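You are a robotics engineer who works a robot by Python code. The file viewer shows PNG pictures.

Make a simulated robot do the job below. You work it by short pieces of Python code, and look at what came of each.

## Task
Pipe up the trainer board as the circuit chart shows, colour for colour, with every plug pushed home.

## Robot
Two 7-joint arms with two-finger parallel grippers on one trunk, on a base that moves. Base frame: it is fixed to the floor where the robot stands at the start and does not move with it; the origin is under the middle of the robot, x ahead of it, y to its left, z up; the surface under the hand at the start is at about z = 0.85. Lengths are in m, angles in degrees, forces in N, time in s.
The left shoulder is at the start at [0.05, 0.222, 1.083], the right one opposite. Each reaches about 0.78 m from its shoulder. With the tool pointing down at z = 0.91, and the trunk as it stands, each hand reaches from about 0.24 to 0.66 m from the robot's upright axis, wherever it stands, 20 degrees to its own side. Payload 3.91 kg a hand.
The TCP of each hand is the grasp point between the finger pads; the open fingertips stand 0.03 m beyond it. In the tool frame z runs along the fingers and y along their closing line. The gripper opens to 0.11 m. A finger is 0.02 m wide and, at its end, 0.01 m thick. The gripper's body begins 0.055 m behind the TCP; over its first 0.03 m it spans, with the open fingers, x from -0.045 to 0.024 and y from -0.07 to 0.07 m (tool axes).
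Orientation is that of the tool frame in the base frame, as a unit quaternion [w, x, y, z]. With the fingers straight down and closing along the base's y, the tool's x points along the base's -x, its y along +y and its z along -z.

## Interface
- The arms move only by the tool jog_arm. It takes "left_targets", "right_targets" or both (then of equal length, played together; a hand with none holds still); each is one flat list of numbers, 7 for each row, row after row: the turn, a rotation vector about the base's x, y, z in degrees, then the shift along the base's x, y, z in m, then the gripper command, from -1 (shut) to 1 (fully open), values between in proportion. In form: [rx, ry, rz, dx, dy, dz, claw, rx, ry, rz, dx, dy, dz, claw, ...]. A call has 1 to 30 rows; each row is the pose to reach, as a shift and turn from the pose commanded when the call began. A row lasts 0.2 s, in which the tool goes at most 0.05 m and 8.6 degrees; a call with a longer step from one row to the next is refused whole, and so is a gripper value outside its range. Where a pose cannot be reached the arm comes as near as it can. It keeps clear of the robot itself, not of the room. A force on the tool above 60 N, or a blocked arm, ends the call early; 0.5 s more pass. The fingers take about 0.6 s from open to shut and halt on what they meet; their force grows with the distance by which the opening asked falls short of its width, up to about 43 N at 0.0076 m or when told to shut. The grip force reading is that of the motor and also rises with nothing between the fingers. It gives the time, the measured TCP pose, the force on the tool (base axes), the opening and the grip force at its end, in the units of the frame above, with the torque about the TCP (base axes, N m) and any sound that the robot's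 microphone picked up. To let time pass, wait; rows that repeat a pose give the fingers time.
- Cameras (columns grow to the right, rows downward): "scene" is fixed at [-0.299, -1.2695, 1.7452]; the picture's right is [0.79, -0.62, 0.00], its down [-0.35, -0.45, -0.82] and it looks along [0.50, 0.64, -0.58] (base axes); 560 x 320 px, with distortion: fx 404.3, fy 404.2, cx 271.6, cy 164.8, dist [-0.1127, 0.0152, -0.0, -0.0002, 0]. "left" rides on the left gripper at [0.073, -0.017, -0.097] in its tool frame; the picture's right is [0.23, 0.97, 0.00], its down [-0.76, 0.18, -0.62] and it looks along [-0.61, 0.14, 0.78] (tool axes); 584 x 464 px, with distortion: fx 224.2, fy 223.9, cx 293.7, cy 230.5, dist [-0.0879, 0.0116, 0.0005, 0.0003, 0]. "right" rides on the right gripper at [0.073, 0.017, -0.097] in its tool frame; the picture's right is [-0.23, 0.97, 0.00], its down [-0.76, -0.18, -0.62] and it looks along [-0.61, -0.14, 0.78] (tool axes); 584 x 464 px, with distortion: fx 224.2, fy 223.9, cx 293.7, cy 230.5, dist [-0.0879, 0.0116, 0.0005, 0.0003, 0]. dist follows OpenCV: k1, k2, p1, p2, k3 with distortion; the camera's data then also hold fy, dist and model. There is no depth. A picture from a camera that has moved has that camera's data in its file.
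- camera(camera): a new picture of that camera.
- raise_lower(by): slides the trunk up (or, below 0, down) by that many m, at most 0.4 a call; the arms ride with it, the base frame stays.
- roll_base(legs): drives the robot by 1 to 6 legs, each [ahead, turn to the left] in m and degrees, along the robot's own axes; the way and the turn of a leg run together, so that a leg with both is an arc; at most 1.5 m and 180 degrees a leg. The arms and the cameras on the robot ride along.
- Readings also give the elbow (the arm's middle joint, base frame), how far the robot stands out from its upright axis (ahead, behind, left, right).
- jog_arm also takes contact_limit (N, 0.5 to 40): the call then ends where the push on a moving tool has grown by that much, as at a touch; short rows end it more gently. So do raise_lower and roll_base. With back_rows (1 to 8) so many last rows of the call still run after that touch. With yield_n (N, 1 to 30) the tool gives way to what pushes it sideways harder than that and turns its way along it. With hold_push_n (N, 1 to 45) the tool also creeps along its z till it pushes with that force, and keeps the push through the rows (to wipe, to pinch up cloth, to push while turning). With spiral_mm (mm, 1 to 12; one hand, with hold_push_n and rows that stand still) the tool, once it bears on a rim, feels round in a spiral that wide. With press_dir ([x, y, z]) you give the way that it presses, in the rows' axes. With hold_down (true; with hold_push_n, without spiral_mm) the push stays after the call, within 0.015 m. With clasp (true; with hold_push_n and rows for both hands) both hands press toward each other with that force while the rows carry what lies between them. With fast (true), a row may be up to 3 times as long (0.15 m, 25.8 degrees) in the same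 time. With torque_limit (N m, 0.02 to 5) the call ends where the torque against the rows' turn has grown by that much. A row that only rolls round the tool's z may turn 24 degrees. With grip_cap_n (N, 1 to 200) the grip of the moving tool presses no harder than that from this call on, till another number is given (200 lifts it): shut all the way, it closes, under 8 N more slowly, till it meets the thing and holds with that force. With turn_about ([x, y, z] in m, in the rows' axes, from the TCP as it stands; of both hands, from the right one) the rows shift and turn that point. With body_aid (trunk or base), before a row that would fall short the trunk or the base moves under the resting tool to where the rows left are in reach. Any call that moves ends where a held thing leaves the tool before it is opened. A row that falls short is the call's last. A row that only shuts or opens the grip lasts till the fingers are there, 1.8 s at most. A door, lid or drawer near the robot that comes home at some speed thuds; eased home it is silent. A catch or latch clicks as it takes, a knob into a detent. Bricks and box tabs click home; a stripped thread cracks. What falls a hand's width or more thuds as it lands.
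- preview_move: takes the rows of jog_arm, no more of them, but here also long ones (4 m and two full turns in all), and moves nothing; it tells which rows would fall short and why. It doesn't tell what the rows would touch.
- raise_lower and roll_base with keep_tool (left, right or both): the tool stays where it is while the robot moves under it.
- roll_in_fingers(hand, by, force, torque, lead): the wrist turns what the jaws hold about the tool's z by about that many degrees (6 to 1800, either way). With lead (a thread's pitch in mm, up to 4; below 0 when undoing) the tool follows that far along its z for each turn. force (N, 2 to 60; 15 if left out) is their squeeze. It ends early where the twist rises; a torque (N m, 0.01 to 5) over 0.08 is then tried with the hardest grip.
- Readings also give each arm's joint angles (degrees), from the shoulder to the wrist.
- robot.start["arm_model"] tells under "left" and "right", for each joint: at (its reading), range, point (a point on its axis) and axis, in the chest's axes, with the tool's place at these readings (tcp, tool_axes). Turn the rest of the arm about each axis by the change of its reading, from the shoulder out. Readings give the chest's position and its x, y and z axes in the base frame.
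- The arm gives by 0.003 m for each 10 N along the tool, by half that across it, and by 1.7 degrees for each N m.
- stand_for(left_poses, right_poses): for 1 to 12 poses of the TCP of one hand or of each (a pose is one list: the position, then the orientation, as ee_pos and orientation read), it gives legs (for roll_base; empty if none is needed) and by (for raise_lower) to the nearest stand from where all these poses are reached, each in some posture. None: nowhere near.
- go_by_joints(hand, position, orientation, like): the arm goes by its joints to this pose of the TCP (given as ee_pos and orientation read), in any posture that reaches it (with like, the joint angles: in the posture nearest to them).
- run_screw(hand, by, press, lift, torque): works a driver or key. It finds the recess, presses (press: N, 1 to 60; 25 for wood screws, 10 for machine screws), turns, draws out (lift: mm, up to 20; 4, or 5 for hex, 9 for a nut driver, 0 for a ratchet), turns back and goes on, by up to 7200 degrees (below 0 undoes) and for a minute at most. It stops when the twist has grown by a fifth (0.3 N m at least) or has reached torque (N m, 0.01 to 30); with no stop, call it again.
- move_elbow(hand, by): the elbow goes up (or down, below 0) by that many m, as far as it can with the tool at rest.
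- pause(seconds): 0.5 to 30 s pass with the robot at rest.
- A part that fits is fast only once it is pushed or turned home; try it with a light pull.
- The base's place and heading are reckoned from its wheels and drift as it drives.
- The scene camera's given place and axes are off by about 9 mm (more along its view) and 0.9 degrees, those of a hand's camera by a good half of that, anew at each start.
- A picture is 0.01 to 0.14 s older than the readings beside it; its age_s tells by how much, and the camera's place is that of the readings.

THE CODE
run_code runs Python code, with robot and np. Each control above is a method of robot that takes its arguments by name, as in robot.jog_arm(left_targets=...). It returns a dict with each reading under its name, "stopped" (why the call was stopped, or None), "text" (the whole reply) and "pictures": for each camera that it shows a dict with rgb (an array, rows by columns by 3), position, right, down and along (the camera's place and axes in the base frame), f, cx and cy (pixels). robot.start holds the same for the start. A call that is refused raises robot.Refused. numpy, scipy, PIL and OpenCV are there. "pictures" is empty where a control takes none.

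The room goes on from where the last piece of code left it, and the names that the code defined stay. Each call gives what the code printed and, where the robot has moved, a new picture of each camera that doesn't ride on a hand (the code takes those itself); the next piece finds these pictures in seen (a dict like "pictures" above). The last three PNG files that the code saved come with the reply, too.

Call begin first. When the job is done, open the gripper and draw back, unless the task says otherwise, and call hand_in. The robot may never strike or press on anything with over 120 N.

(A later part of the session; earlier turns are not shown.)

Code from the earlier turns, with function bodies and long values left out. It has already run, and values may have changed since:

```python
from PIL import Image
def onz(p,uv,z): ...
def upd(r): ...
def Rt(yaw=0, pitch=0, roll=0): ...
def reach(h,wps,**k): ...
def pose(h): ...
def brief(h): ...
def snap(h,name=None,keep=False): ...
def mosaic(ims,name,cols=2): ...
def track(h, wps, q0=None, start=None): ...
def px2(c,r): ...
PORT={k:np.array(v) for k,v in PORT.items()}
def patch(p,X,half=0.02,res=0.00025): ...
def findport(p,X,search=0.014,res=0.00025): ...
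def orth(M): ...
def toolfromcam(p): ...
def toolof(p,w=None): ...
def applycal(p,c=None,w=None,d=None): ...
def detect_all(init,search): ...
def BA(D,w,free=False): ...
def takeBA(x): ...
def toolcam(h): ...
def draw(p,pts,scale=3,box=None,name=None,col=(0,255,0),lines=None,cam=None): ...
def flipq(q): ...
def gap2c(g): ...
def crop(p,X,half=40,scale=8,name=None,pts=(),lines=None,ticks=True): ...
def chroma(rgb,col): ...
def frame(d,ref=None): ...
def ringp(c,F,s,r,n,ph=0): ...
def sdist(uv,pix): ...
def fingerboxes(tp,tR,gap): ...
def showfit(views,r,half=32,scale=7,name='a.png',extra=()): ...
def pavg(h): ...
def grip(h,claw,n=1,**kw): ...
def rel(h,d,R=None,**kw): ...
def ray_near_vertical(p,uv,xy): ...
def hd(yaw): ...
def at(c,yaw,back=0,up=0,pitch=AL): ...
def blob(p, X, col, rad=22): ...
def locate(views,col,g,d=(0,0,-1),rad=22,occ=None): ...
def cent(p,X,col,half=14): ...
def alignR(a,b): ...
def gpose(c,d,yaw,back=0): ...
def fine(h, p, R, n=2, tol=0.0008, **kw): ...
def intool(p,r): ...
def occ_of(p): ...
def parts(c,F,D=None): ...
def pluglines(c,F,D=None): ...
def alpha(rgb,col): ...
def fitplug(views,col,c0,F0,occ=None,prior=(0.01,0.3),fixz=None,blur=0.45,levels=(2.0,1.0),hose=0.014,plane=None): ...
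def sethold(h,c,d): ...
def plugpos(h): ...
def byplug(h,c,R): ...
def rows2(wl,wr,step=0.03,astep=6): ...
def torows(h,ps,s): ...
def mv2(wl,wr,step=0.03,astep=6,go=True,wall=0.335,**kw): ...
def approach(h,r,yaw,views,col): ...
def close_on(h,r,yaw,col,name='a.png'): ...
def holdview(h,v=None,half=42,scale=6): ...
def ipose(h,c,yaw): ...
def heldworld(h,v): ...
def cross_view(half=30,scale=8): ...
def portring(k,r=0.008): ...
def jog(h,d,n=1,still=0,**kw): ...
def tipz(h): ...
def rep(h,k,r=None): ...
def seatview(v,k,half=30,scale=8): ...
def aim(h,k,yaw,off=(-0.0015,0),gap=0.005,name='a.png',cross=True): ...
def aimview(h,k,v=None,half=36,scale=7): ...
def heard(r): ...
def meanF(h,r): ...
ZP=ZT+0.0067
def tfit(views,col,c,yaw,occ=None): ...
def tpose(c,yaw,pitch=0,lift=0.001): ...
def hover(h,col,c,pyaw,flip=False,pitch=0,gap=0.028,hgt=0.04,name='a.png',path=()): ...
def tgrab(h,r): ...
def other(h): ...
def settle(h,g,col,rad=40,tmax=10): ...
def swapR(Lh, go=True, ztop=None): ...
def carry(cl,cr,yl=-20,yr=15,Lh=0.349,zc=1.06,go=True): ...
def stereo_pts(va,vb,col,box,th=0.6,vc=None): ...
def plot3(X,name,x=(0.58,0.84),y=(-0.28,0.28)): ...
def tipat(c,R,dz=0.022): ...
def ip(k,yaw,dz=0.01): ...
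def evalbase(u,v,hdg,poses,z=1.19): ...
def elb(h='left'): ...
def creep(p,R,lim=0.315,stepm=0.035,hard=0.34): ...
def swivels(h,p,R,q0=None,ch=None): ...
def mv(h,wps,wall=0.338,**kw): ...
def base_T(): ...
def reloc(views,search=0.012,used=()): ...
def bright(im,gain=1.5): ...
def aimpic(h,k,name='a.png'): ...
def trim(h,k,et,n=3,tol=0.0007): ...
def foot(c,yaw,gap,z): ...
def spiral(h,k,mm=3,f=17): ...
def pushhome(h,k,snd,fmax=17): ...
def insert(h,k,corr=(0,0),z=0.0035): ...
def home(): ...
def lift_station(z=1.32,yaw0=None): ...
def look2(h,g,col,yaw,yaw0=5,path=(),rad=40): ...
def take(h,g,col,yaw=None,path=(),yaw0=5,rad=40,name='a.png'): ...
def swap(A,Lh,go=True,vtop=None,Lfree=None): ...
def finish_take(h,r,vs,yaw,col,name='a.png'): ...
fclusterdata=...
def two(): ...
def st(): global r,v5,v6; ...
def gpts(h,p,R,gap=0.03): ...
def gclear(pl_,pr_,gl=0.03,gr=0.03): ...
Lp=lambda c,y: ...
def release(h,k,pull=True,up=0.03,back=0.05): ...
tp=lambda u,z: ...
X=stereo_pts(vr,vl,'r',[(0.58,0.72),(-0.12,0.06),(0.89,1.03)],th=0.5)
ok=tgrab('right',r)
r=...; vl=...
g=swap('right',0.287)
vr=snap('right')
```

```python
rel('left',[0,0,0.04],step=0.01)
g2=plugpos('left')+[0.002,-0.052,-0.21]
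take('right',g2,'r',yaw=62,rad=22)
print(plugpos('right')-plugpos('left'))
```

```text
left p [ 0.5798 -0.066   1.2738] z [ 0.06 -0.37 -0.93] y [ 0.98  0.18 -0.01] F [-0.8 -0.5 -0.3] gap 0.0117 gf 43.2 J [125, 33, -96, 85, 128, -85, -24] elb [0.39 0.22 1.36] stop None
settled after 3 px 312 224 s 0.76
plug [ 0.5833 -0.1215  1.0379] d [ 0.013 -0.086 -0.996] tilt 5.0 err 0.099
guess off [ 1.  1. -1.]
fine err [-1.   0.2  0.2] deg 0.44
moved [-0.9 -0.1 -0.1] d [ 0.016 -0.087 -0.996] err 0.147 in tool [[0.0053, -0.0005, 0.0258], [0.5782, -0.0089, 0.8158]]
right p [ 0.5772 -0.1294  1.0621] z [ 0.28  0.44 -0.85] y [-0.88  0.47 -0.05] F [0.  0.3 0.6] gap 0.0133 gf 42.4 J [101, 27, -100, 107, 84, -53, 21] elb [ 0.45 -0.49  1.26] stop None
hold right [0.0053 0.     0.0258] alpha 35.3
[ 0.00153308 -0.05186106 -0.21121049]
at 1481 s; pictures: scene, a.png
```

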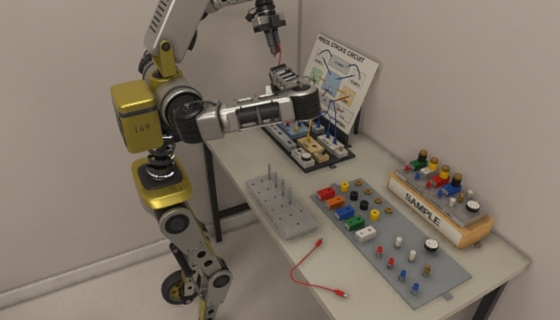

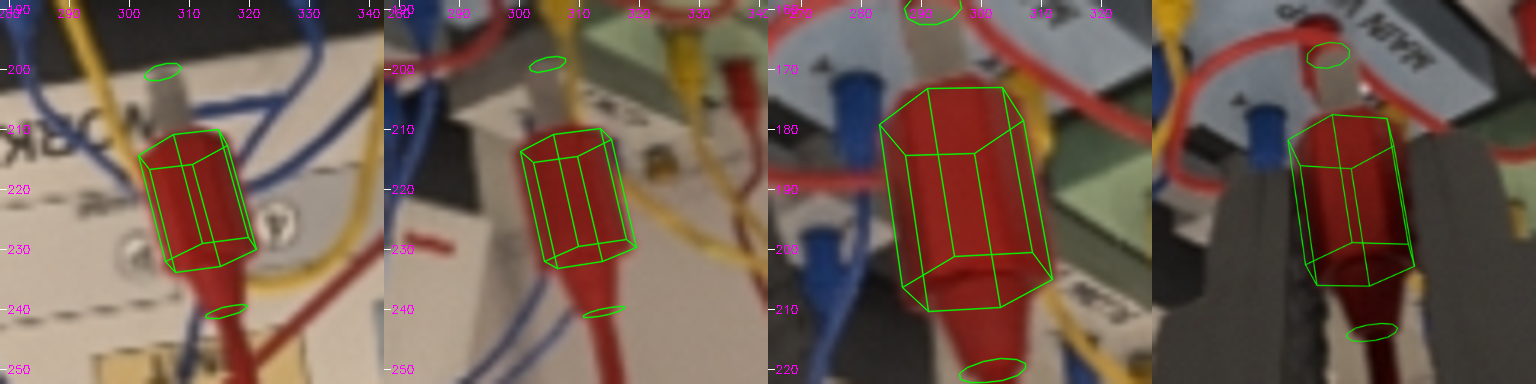

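```python
mv2([ipose('left',[0.59,-0.035,1.17],-62),ipose('left',[0.595,-0.01,1.06],-30)],[ipose('right',[0.585,-0.178,1.05],55),ipose('right',[0.60,-0.185,1.05],25)])
upd(robot.pause(seconds=0.5)); vl=snap('left'); vr=snap('right'); reloc([vl,vr])
wl=[ipose('left',[0.585,-0.02,1.0],-28),ipose('left',[0.585,-0.03,0.975],-28),ipose('left',[0.595,-0.035,0.965],-28)]
wr=[ipose('right',[0.62,-0.192,0.99],16),ipose('right',[0.65,-0.192,0.95],12),ipose('right',[0.686,-0.19,0.935],12)]
print([round(gclear(a,b,0.013,0.013),3) for a,b in zip(wl,wr)])
mv2(wl,wr,step=0.02)
aim('right','LP',12,off=(0.0005,-0.001)); aimpic('right','LP'); _=snap('left','l.png')
```

```text
span 0.170..0.202 end 0.175; rows 10 left elbow v 0.302
left p [ 0.5853 -0.0087  1.0828] z [ 0.5  -0.29 -0.82] y [0.5  0.87 0.  ] F [0.5 0.6 0. ] gap 0.0117 gf 43.2 J [117, 52, -117, 124, 75, -50, 49] elb [0.36 0.3  1.3 ] stop None
right p [ 0.5924 -0.1909  1.0759] z [ 0.52  0.24 -0.82] y [-0.42  0.91 -0.  ] F [ 0.5  0.5 -0.3] gap 0.0133 gf 43.2 J [103, 33, -102, 117, 66, -64, 67] elb [ 0.43 -0.52  1.27] stop None
n 8 of 8 shift mm [ 0.2 -2. ] turn -0.15 rms 0.84
[np.float64(0.058), np.float64(0.06), np.float64(0.065)]
span 0.173..0.182 end 0.182; rows 9 left elbow v 0.295
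left p [ 0.5874 -0.026   0.9872] z [ 0.5  -0.27 -0.82] y [0.47 0.88 0.  ] F [-0.2 -1.2  0. ] gap 0.0117 gf 42.7 J [104, 45, -121, 121, 53, -47, 65] elb [0.4  0.27 1.26] stop None
right p [ 0.6757 -0.1917  0.9588] z [ 0.56  0.12 -0.82] y [-0.21  0.98  0.  ] F [-0.6  0.3  0.2] gap 0.0133 gf 43.0 J [90, 22, -109, 93, 52, -57, 75] elb [ 0.46 -0.47  1.21] stop None
fine err [-1.8  0.3  1.8] deg 0.33
tip-port mm [-0.9 -0.5  6.8] F [ 0.5 -0.   0.6] gap 0.0133 | None | []
at 1488 s; pictures: scene, a.png, l.png
```

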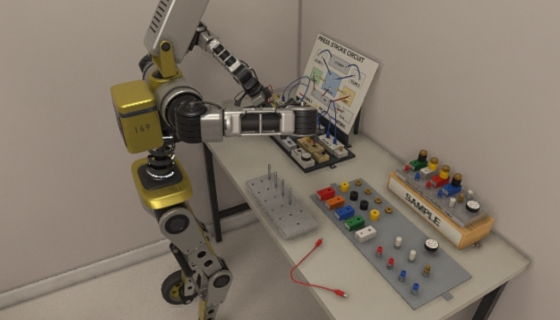

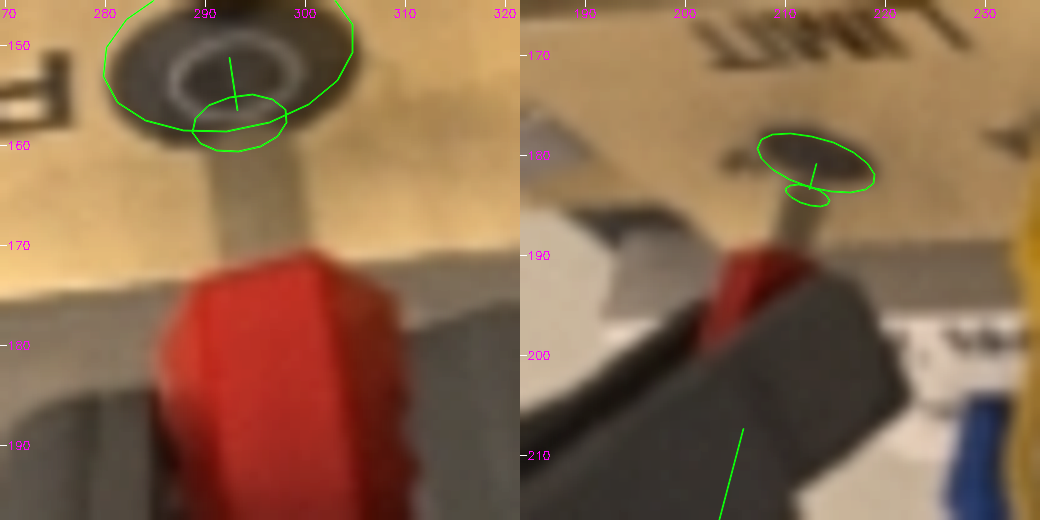

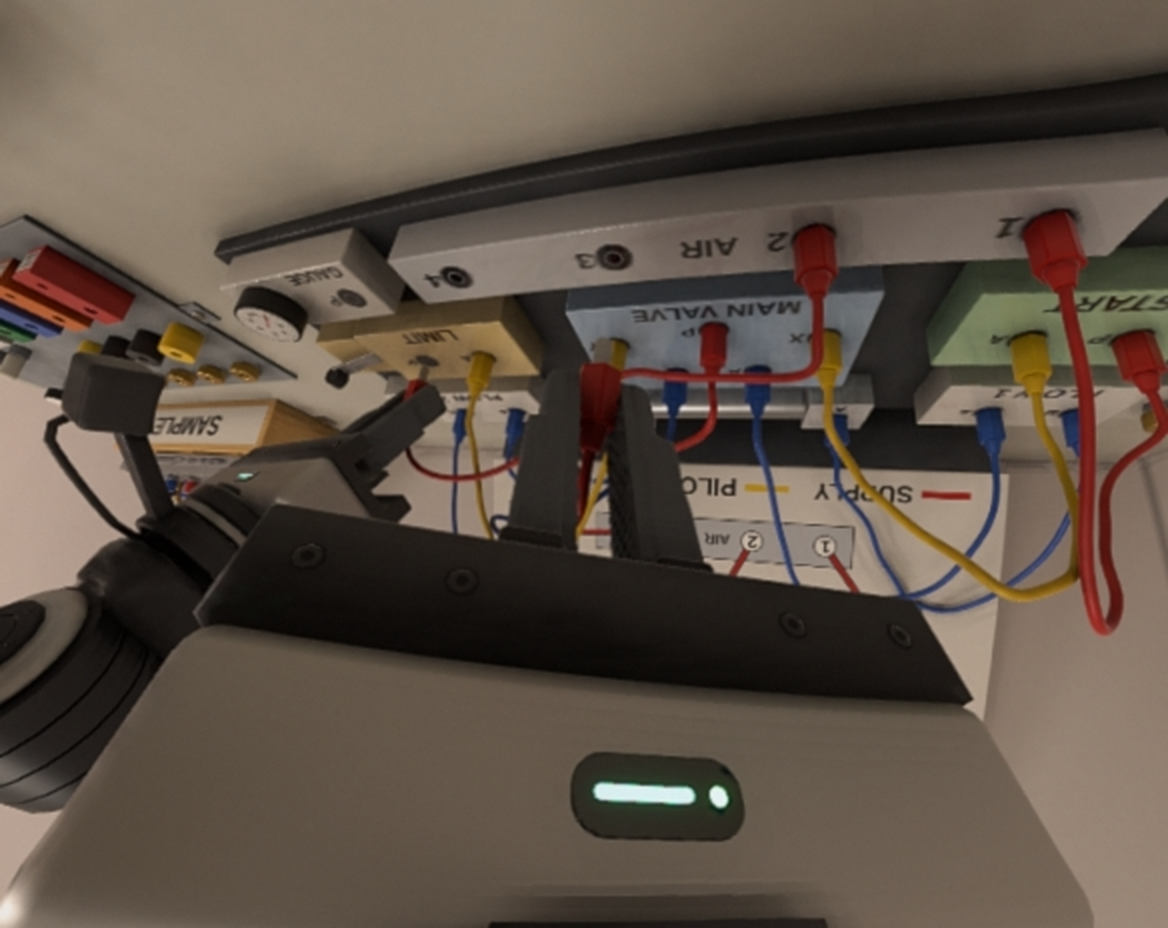

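```python
ok=insert('right','LP',corr=(0.0008,-0.0003))
if ok:
    im=release('right','LP',up=0.025,back=0.06); Image.fromarray(im).save('a.png')
vl=snap('left','l.png'); vr=snap('right','r.png')
```

```text
trim e [ 0.  -0.5  4.1] target [-0.  -0.6  3.5]
first [-0.2  0.1 -2. ] touch
['the right tool went since the first touch: [-0.0011, -0.0001, -0.0066]', 'heard: snap', 'stopped in row 3 (right hand): it sank and bears again, or is held from two sides; the commanded pose is now the measured one']
tip-port mm [  0.5   0.7 -11. ] F [-1.2  0.2  1.9] gap 0.0133 | stopped in row 3 (right hand): it sank and bears again, or is held from two sides; the commanded pose is now the measured one | ['heard: snap']
LP ok ['heard: snap'] e [  0.    0.4 -11.5] F [-5.  -5.  18.5] -11.0:7 -10.9:11 -11.4:14 -11.5:18
pull -2.3 N: depth -11.5 -> -11.1; F now [-2.9  1.1  1.7]
at 1506 s; pictures: scene, a.png, l.png, r.png
```

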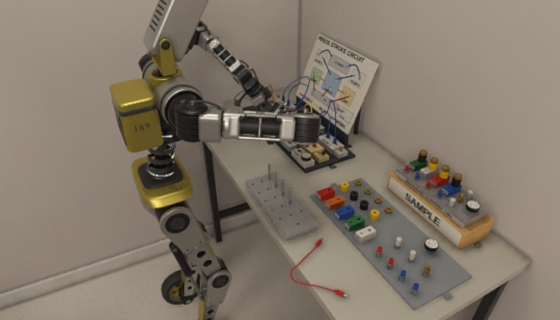

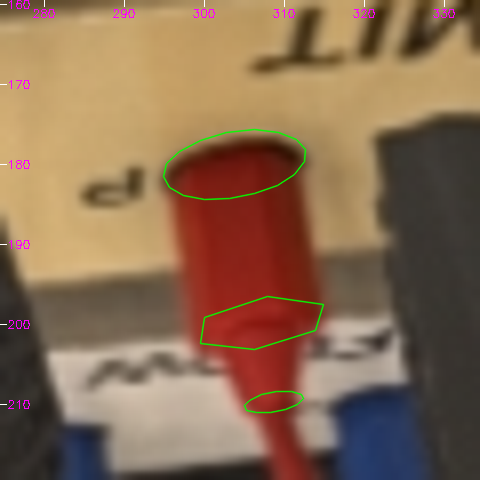

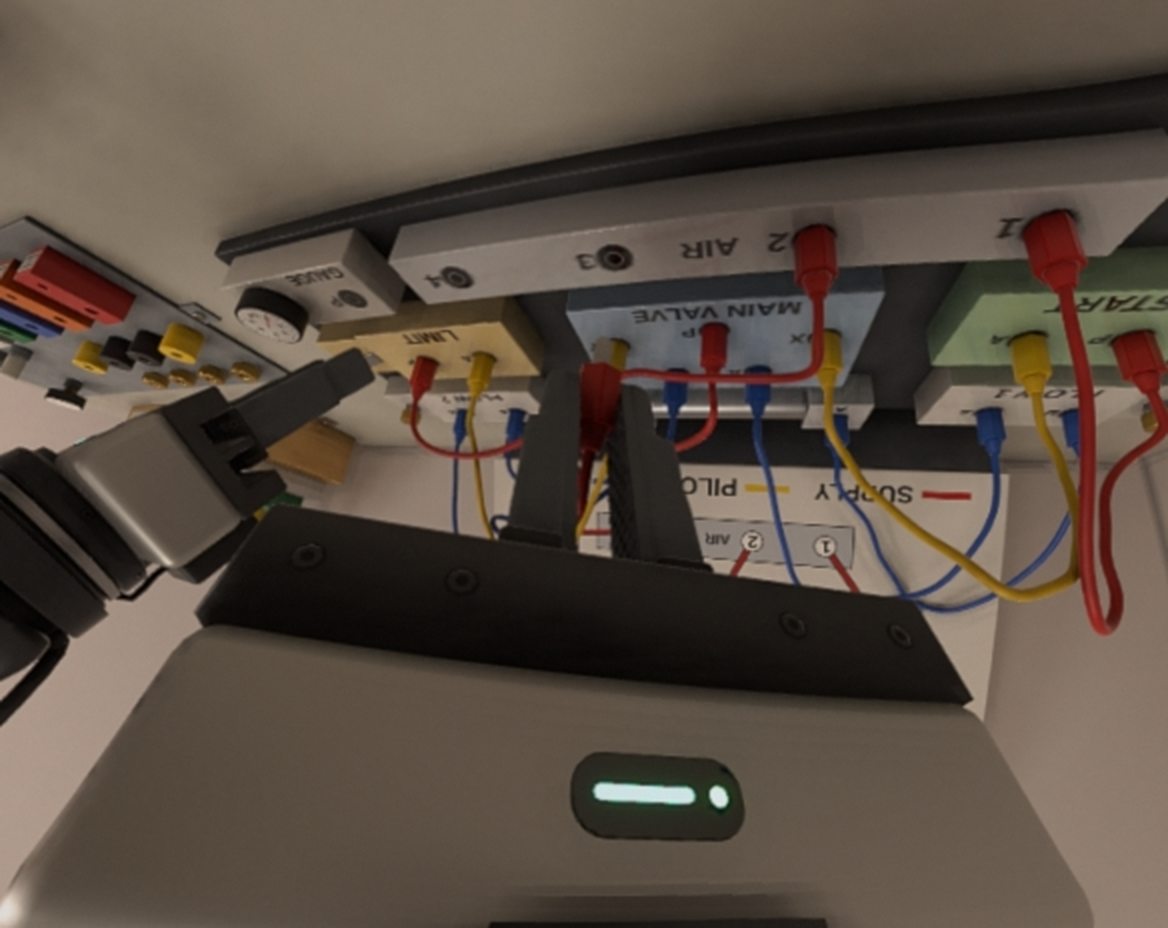

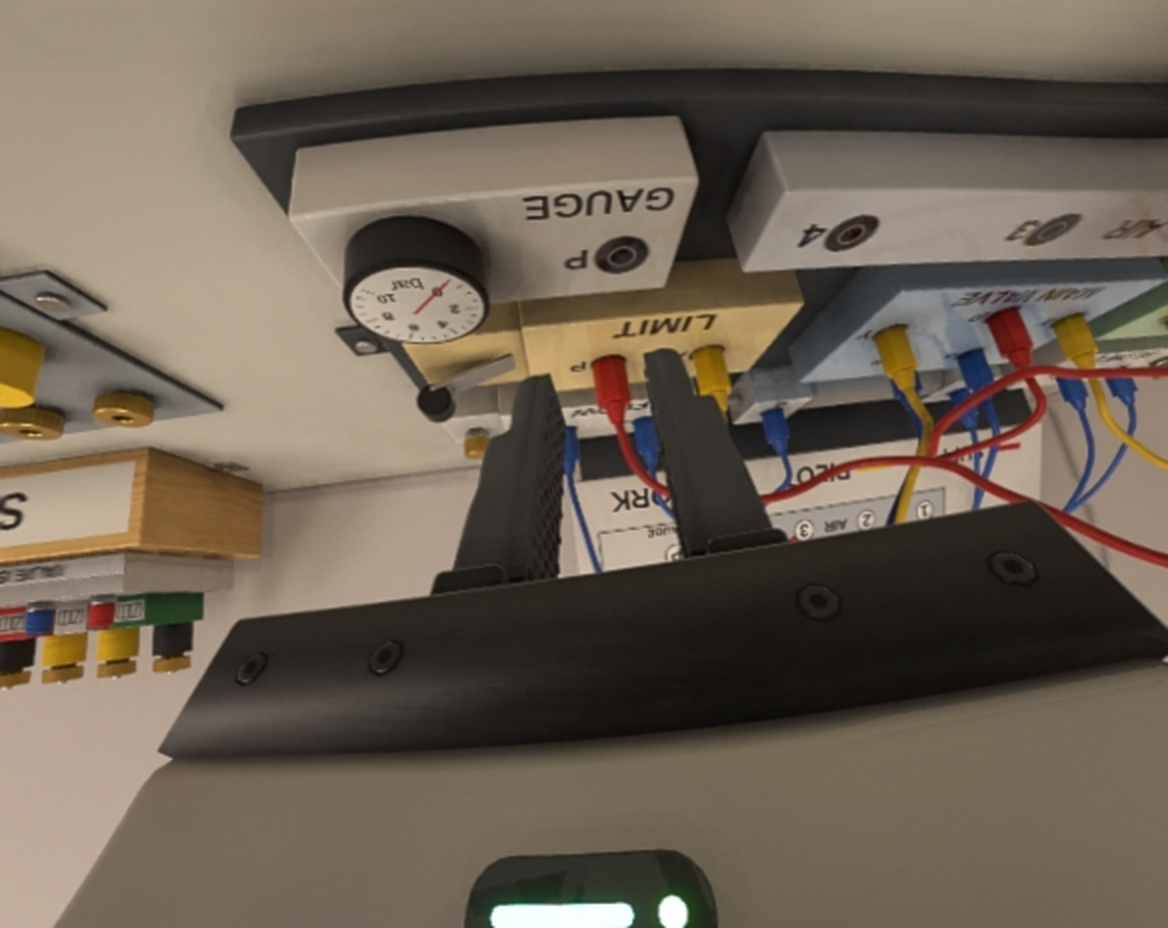

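```python
mv('right',[([0.585,-0.23,0.98],Rt(25,35)),([0.575,-0.27,1.03],Rt(45,38))],step=0.02,contact_limit=3)
wl=[ipose('left',[0.61,-0.07,1.02],-25),ipose('left',[0.635,-0.115,1.04],-22),ipose('left',[0.63,-0.08,0.98],-20),ipose('left',[0.62,-0.042,0.935],-18)]
print([round(gclear(a,pose('right')),3) for a in wl])
mv('left',wl,step=0.015,contact_limit=3)
pr=([0.575,-0.19,0.985],Rt(62,42)); print(gclear(ipose('left',PORT['A3']+[0,0,0.02],-18),pr))
mv('right',pr,step=0.02,contact_limit=3)
aim('left','A3',-18,off=(0.0005,-0.001)); aimpic('left','A3'); _=snap('right','r.png')
```

```text
right p [ 0.5746 -0.268   1.029 ] z [ 0.43  0.44 -0.79] y [-0.71  0.71  0.01] F [0.4 0.1 0.4] gap 0.0263 gf 0.0 J [100, 54, -112, 122, 68, -41, 33] elb [ 0.37 -0.6   1.25] stop None
[np.float64(0.1), np.float64(0.066), np.float64(0.097), np.float64(0.125)]
left p [ 0.6095 -0.0399  0.957 ] z [ 0.54 -0.19 -0.82] y [ 0.32  0.95 -0.  ] F [-0.5 -0.2 -0.8] gap 0.0117 gf 42.0 J [96, 37, -120, 113, 44, -51, 80] elb [0.43 0.24 1.24] stop None
0.0577751834027875
right p [ 0.5761 -0.1937  0.9833] z [ 0.31  0.59 -0.75] y [-0.88  0.47 -0.  ] F [ 0.1 -1.3 -0.2] gap 0.0263 gf 0.1 J [92, 42, -112, 112, 70, -29, 18] elb [ 0.41 -0.55  1.23] stop None
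fine err [2.3 0.4 0.9] deg 0.48
tip-port mm [ 2.1 -0.7  5.8] F [-0.2  0.1 -0.2] gap 0.0117 | None | []
at 1528 s; pictures: scene, a.png, r.png
```

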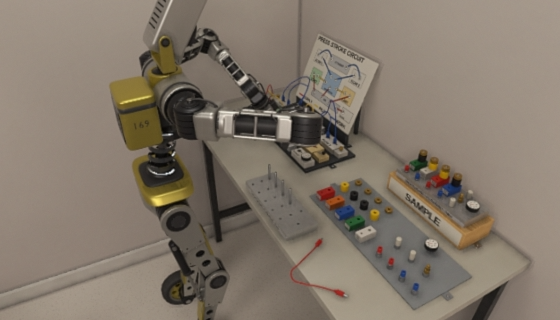

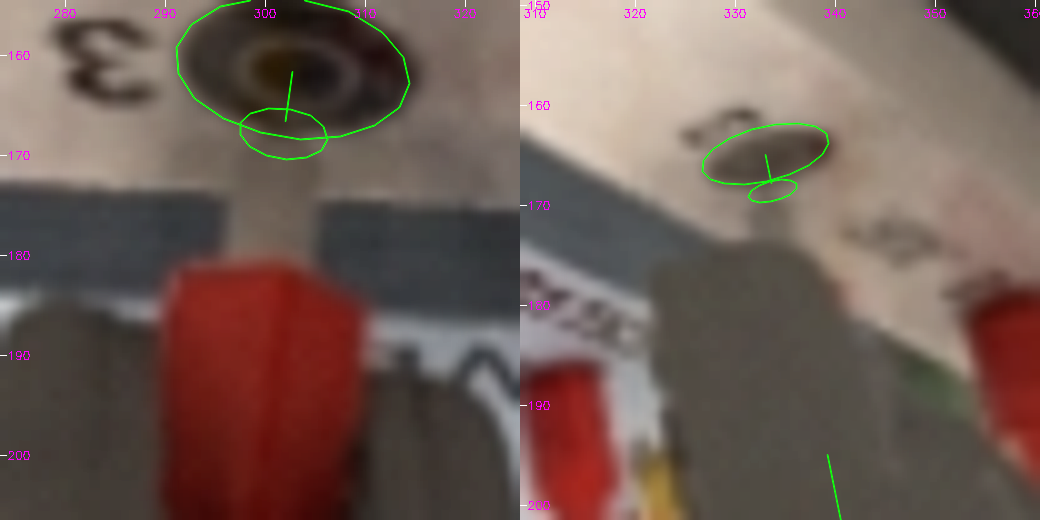

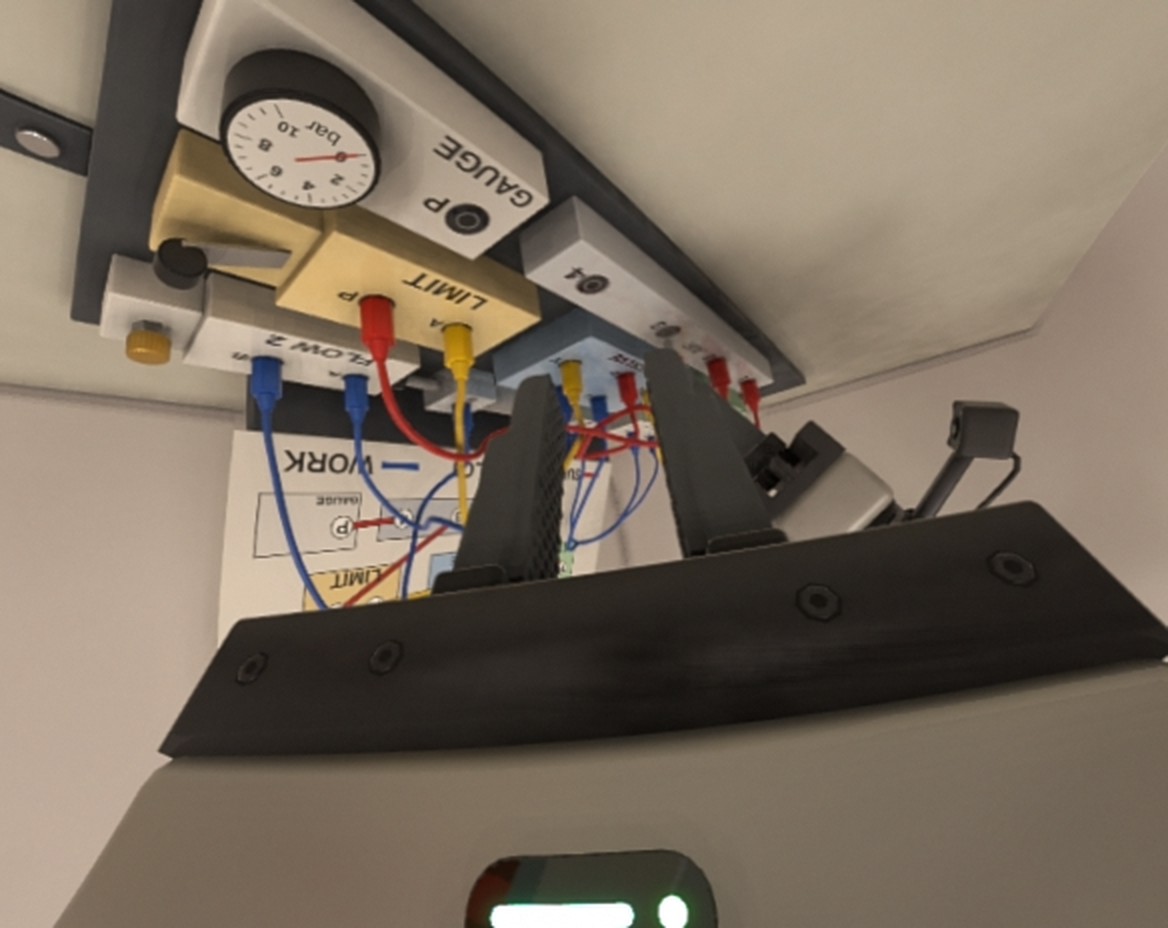

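```python
ok=insert('left','A3',corr=(-0.0003,0.0003))
if ok:
    im=release('left','A3',up=0.025,back=0.06); Image.fromarray(im).save('a.png')
vl=snap('left','l.png'); vr=snap('right','r.png')
```

```text
trim e [1.9 0.2 3.9] target [ 1.9 -0.3  3.5]
first [ 2.2 -1.2 -0.2] touch
['the left tool went since the first touch: [-0.003, 0.0019, -0.0121]', 'heard: snap', 'stopped in row 3 (left hand): it sank and bears again, or is held from two sides; the commanded pose is now the measured one']
tip-port mm [ -0.3  -0.1 -10.6] F [-2.5  2.3  4. ] gap 0.0117 | stopped in row 3 (left hand): it sank and bears again, or is held from two sides; the commanded pose is now the measured one | ['heard: snap']
A3 ok ['heard: snap'] e [ -0.4  -0.8 -11.6] F [-4.6  4.7 18.8] -11.3:8 -11.5:13 -11.6:18
pull -2.3 N: depth -11.6 -> -11.0; F now [-4.6  0.1  5.2]
at 1547 s; pictures: scene, a.png, l.png, r.png
```

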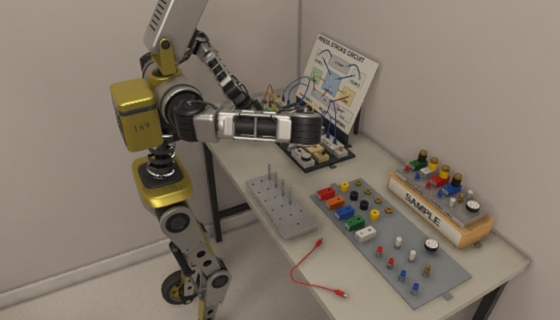

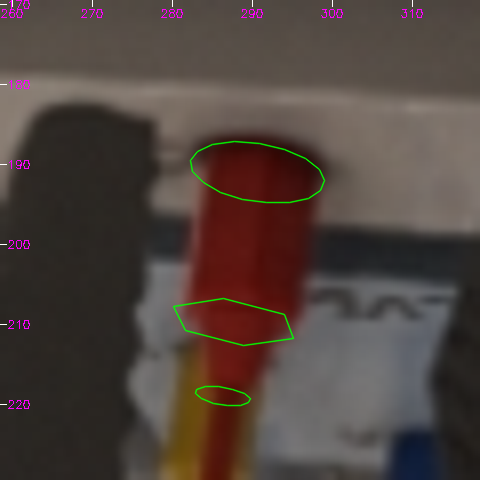

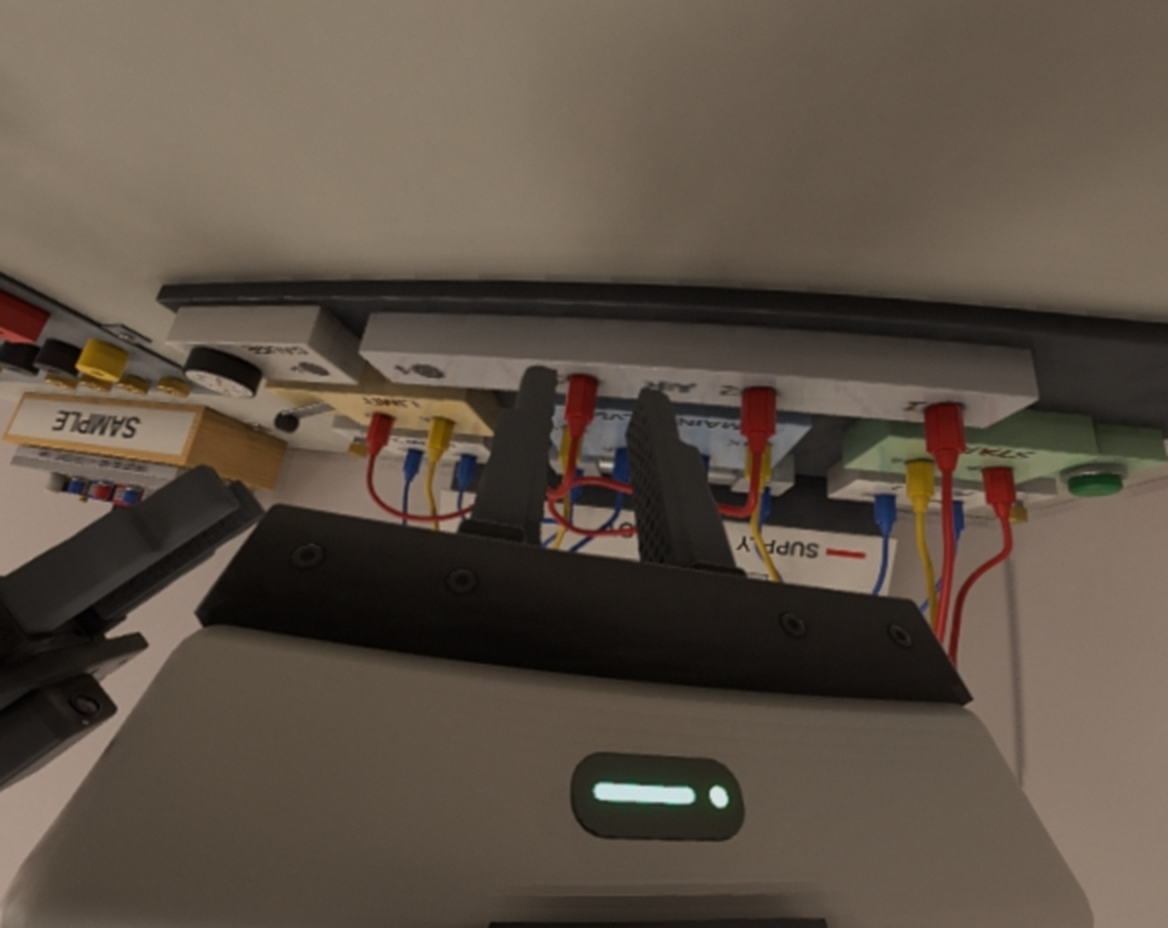

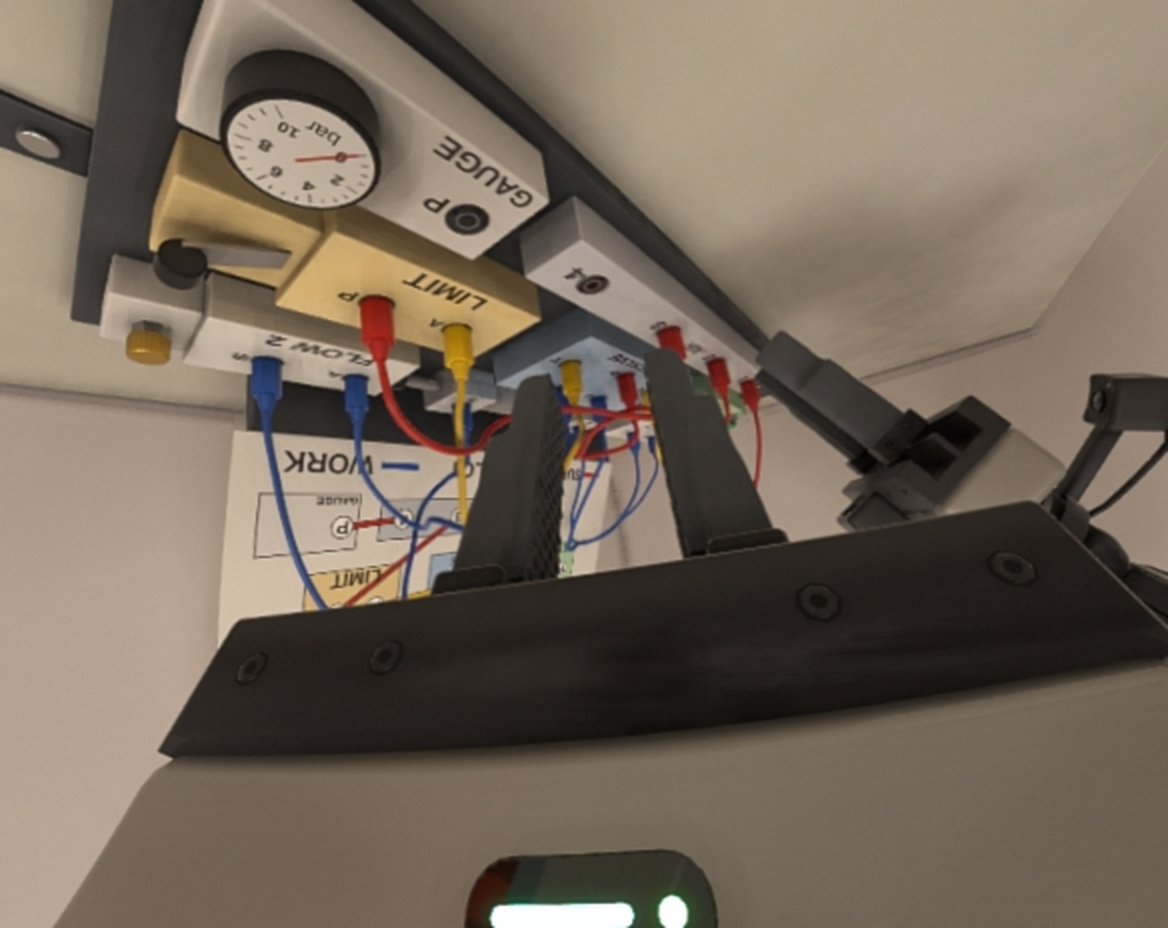

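```python
mv('left',[([0.535,-0.02,0.99],Rt(-18,30)),([0.57,-0.01,1.10],Rt(-25,22))],step=0.02,contact_limit=4)
mv('right',[([0.56,-0.24,1.04],Rt(50,30)),([0.55,-0.32,1.10],Rt(30,10))],step=0.025)
upd(robot.pause(seconds=0.5)); vl=snap('left','l.png')
mv('left',[([0.57,0.0,1.15],Rt(-25,22))],step=0.025,quiet=True)
r=upd(robot.roll_base(legs=[[0,-25]])); print(r['stopped'],base_T()); brief('left'); brief('right')
upd(robot.pause(seconds=0.5)); vr=snap('right','r.png')
```

```text
left p [ 0.5729 -0.0078  1.0999] z [ 0.34 -0.16 -0.93] y [0.42 0.91 0.  ] F [ 1.   0.8 -0.8] gap 0.0266 gf 0.0 J [115, 47, -108, 118, 89, -67, 47] elb [0.38 0.28 1.31] stop None
right p [ 0.5481 -0.3213  1.0993] z [ 0.15  0.09 -0.98] y [-0.5   0.87  0.  ] F [ 0.5 -0.3 -0.1] gap 0.0263 gf 0.0 J [118, 49, -110, 115, 101, -75, 33] elb [ 0.36 -0.58  1.31] stop None
None (array([ 0.12782815, -0.1457935 ]), -25.999999999999996)
left p [ 0.5893 -0.2053  1.1489] z [ 0.23 -0.29 -0.93] y [ 0.78  0.63 -0.  ] F [-0.5 -0.4 -0.2] gap 0.0266 gf 0.0 J [120, 48, -105, 116, 97, -72, 42] elb [0.53 0.14 1.33] stop None
right p [ 0.4321 -0.4836  1.1   ] z [ 0.17  0.01 -0.98] y [-0.08  1.   -0.  ] F [ 0.8 -0.8  1.1] gap 0.0263 gf 0.0 J [117, 49, -110, 115, 101, -75, 33] elb [ 0.16 -0.64  1.31] stop None
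at 1560 s; pictures: scene, l.png, r.png
```

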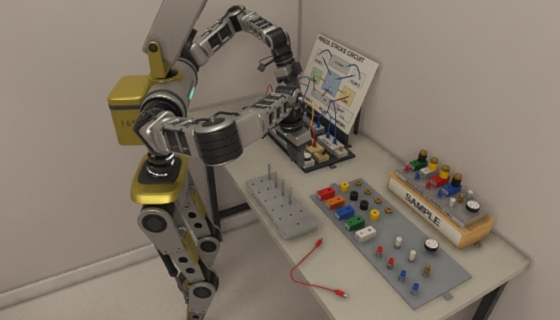

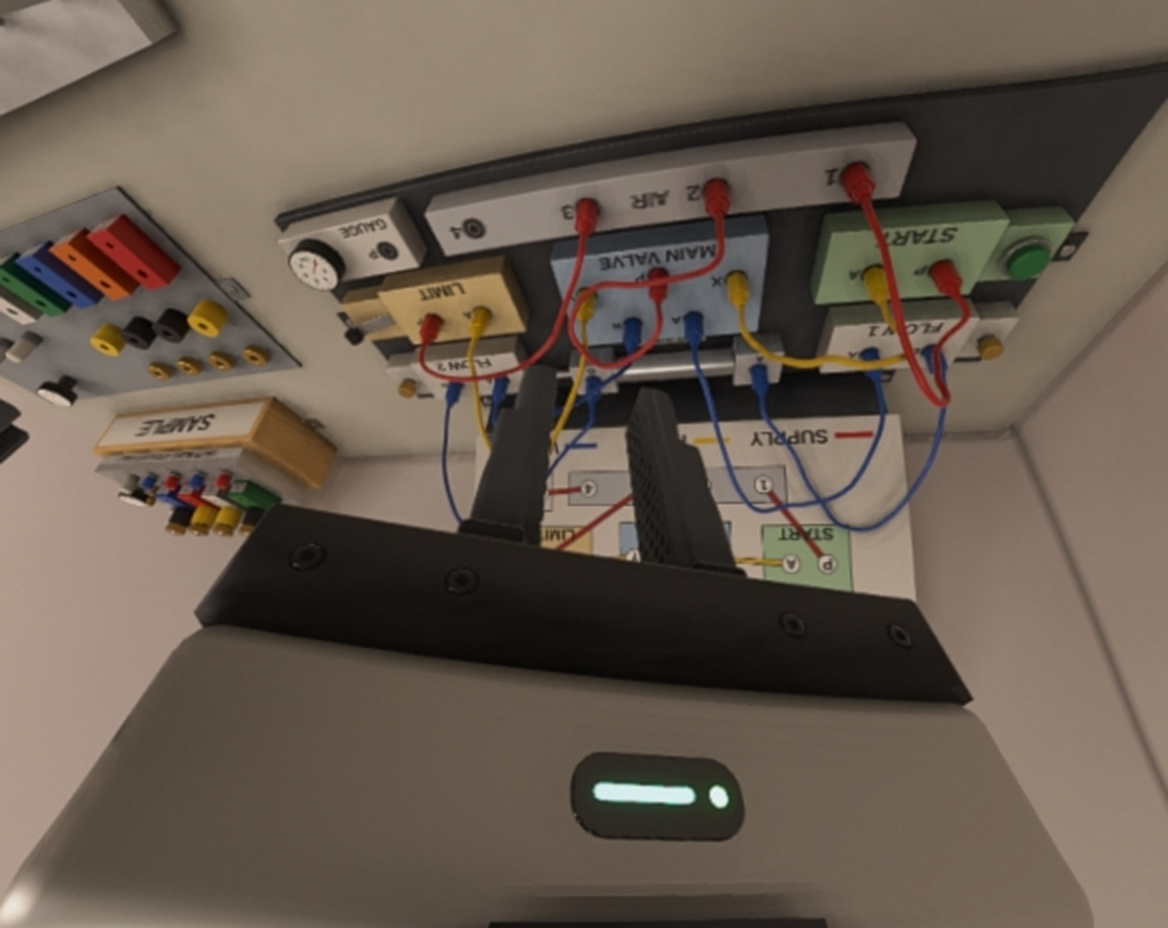

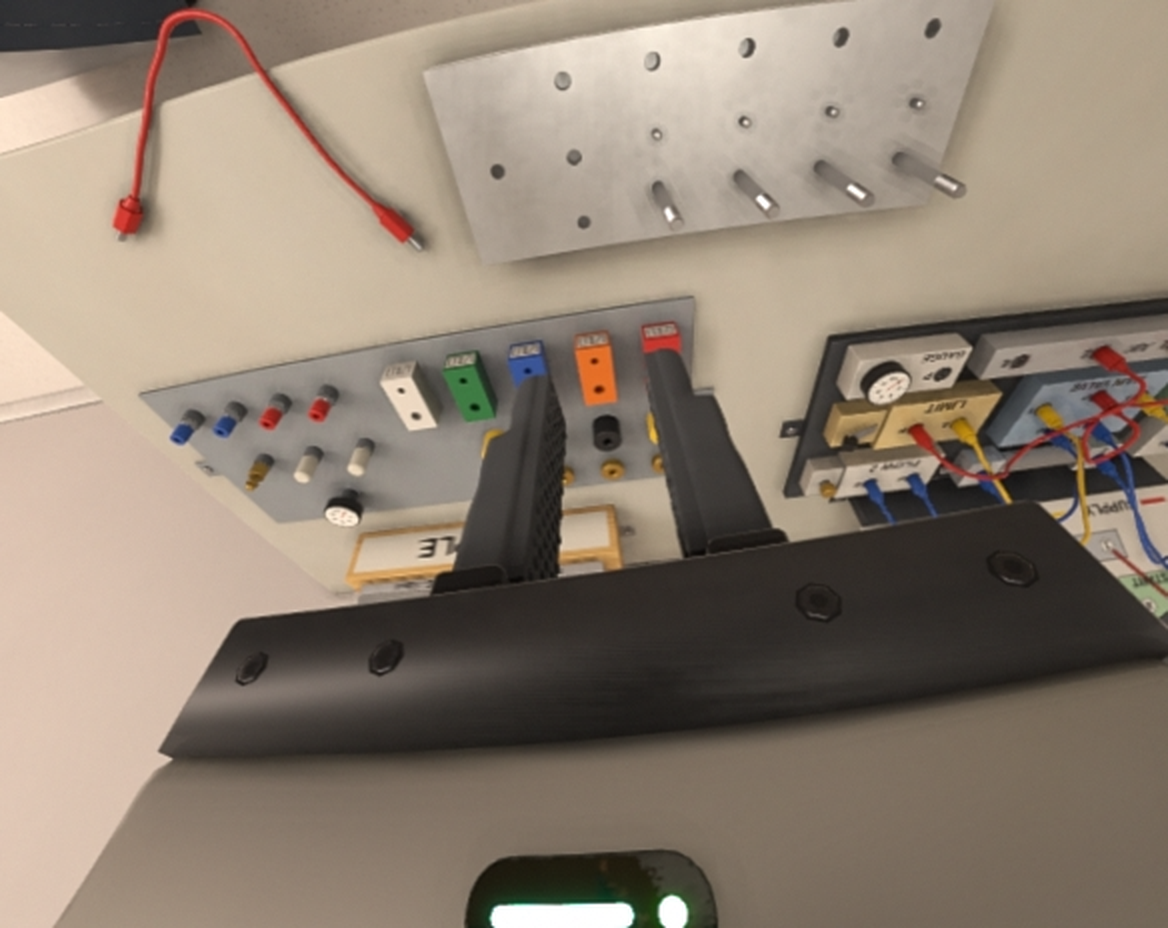

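```python
A=onz(vr,[(197,112.5),(210,123),(64,107),(95,8)],ZP); print(np.round(A,3))
c=A[0]; yaw=np.degrees(np.arctan2(*(A[1]-A[0])[[1,0]])); print(yaw)
print(np.round(onz(vr,[(212,36),(241,132),(338,112)],0.875),3))
w=[([c[0],c[1],1.04],Rt(yaw,0)),(tpose(c,yaw,0)[0]+[0,0,0.04],Rt(yaw,0)),tpose(c,yaw,0)]
print(reach('right',w),[np.round(x[0]).tolist() for x in track('right',w)[::3]])
```

```text
[[ 0.442 -0.612  0.857]
 [ 0.46  -0.601  0.857]
 [ 0.393 -0.791  0.857]
 [ 0.315 -0.673  0.857]]
34.235915331275486
[[ 0.364 -0.555  0.875]
 [ 0.473 -0.557  0.875]
 [ 0.468 -0.425  0.875]]
(True, 'every row is in reach') [[115.0, 50.0, -111.0, 111.0, 101.0, -76.0, 21.0], [110.0, 51.0, -113.0, 96.0, 101.0, -79.0, -12.0], [99.0, 49.0, -117.0, 89.0, 97.0, -70.0, -23.0], [90.0, 45.0, -119.0, 83.0, 94.0, -61.0, -23.0]]
at 1560 s; pictures: scene
```

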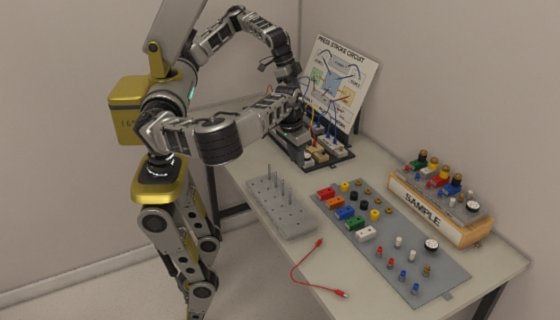

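```python
r=hover('right','r',c[:2],36,gap=0.026,path=[([c[0],c[1],1.04],Rt(36,0))])
```

```text
right p [ 0.4412 -0.6138  0.9173] z [-0.  0. -1.] y [-0.59  0.81  0.  ] F [-1.1  0.   0.8] gap 0.0263 gf 0.1 J [92, 47, -116, 86, 94, -66, -25] elb [ 0.18 -0.65  1.23] stop None
table plug [ 0.4418 -0.6111  0.8567] yaw 28.9 err 0.076
at 1563 s; pictures: scene, a.png
```

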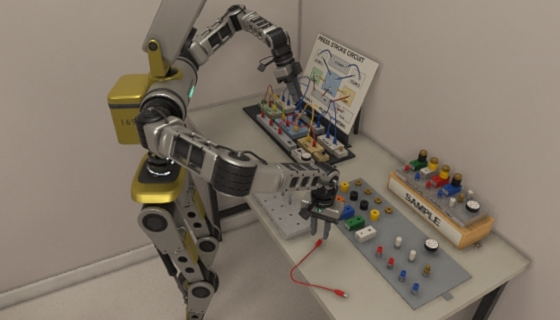

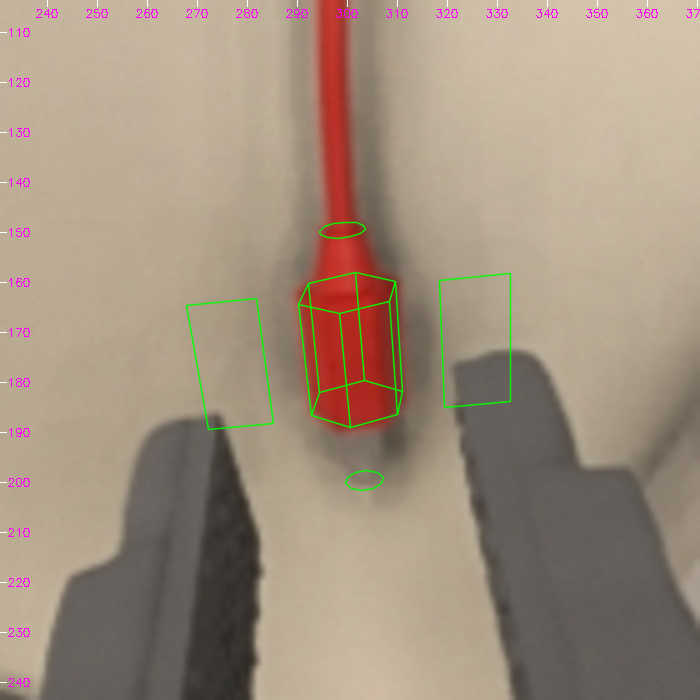

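```python
ok=tgrab('right',r); print(ok)
if ok:
    B=lambda c,y,p:byplug('right',c,Rt(y,p))
    w=[B([0.45,-0.62,0.95],25,0),B([0.455,-0.66,1.05],10,8),B([0.445,-0.69,1.14],-10,25),B([0.44,-0.68,1.24],-20,45),B([0.48,-0.56,1.32],-15,62),B([0.56,-0.29,1.32],10,68)]
    print(reach('right',w),[np.round(x[0]).astype(int).tolist() for x in track('right',w)[::4]])
    mv('left',[([0.61,-0.05,1.13],Rt(-40,26))],step=0.025)
    mv('right',w,step=0.018,astep=5)
```

```text
fine err [1.  0.3 0.9] deg 0.26
down [-0.6  1.  -0.5] False
right p [ 0.4424 -0.6105  0.8804] z [-0.  0. -1.] y [-0.49  0.87  0.  ] F [-0.2 -0.8  0.8] gap 0.0135 gf 42.9 J [87, 45, -116, 83, 92, -62, -17] elb [ 0.19 -0.64  1.2 ] stop None
hold right [0.001  0.     0.0242] alpha -89.9
True
(True, 'every row is in reach') [[91, 46, -115, 84, 93, -66, -17], [104, 53, -110, 85, 100, -77, -11], [115, 64, -106, 92, 98, -76, 6], [126, 73, -100, 107, 86, -71, 29], [131, 64, -95, 120, 75, -66, 52], [129, 46, -92, 122, 70, -60, 66]]
left p [ 0.6132 -0.0488  1.1285] z [ 0.34 -0.28 -0.9 ] y [ 0.64  0.77 -0.  ] F [-0.1 -1.  -1. ] gap 0.0266 gf 0.0 J [120, 82, -106, 129, 88, -77, 34] elb [0.45 0.27 1.25] stop None
right p [ 0.538  -0.2929  1.3328] z [ 0.92  0.15 -0.37] y [-0.16  0.99  0.  ] F [ 0.2 -0.2 -0.3] gap 0.0135 gf 42.9 J [127, 28, -90, 117, 63, -57, 74] elb [ 0.22 -0.57  1.39] stop None
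at 1579 s; pictures: scene
```

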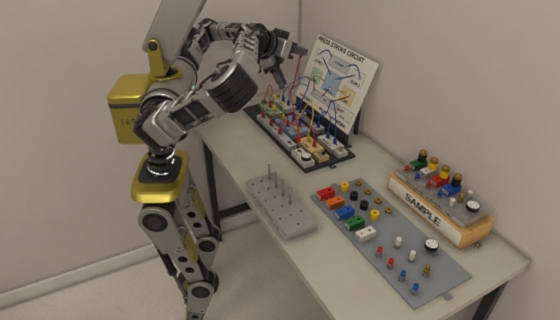

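```python
(u,v),hg=base_T()
r=upd(robot.roll_base(legs=[[0,-hg]],keep_tool='both')); print(r['stopped'],base_T()); brief('left'); brief('right')
mv('left',[([0.61,0.03,1.11],Rt(-35,28))],step=0.025)
mv('right',byplug('right',[0.59,-0.14,1.335],Rt(25,68)),step=0.012,astep=4)
upd(robot.pause(seconds=1.0)); vl=snap('left','l.png')
```

```text
None (array([ 0.13389266, -0.14225208]), -0.29999999999999893)
left p [ 0.6144 -0.0547  1.1286] z [ 0.33 -0.28 -0.9 ] y [0.65 0.76 0.  ] F [0.6 0.8 0.2] gap 0.0266 gf 0.1 J [113, 39, -105, 106, 96, -62, 26] elb [0.41 0.25 1.32] stop None
right p [ 0.5364 -0.2969  1.3324] z [ 0.92  0.15 -0.37] y [-0.17  0.99 -0.  ] F [ 0.4  1.1 -0.2] gap 0.0135 gf 43.1 J [136, 56, -92, 136, 68, -76, 77] elb [ 0.3  -0.61  1.36] stop None
left p [0.6106 0.0312 1.112 ] z [ 0.38 -0.27 -0.88] y [ 0.57  0.82 -0.  ] F [-0.6  0.4  0. ] gap 0.0266 gf 0.1 J [113, 54, -108, 112, 92, -60, 23] elb [0.36 0.31 1.3 ] stop None
right p [ 0.5714 -0.1497  1.3454] z [ 0.84  0.39 -0.37] y [-0.42  0.91  0.  ] F [-0.1 -0.3 -1.4] gap 0.0135 gf 43.0 J [129, 32, -90, 119, 64, -65, 77] elb [ 0.38 -0.51  1.4 ] stop None
at 1592 s; pictures: scene, l.png
```

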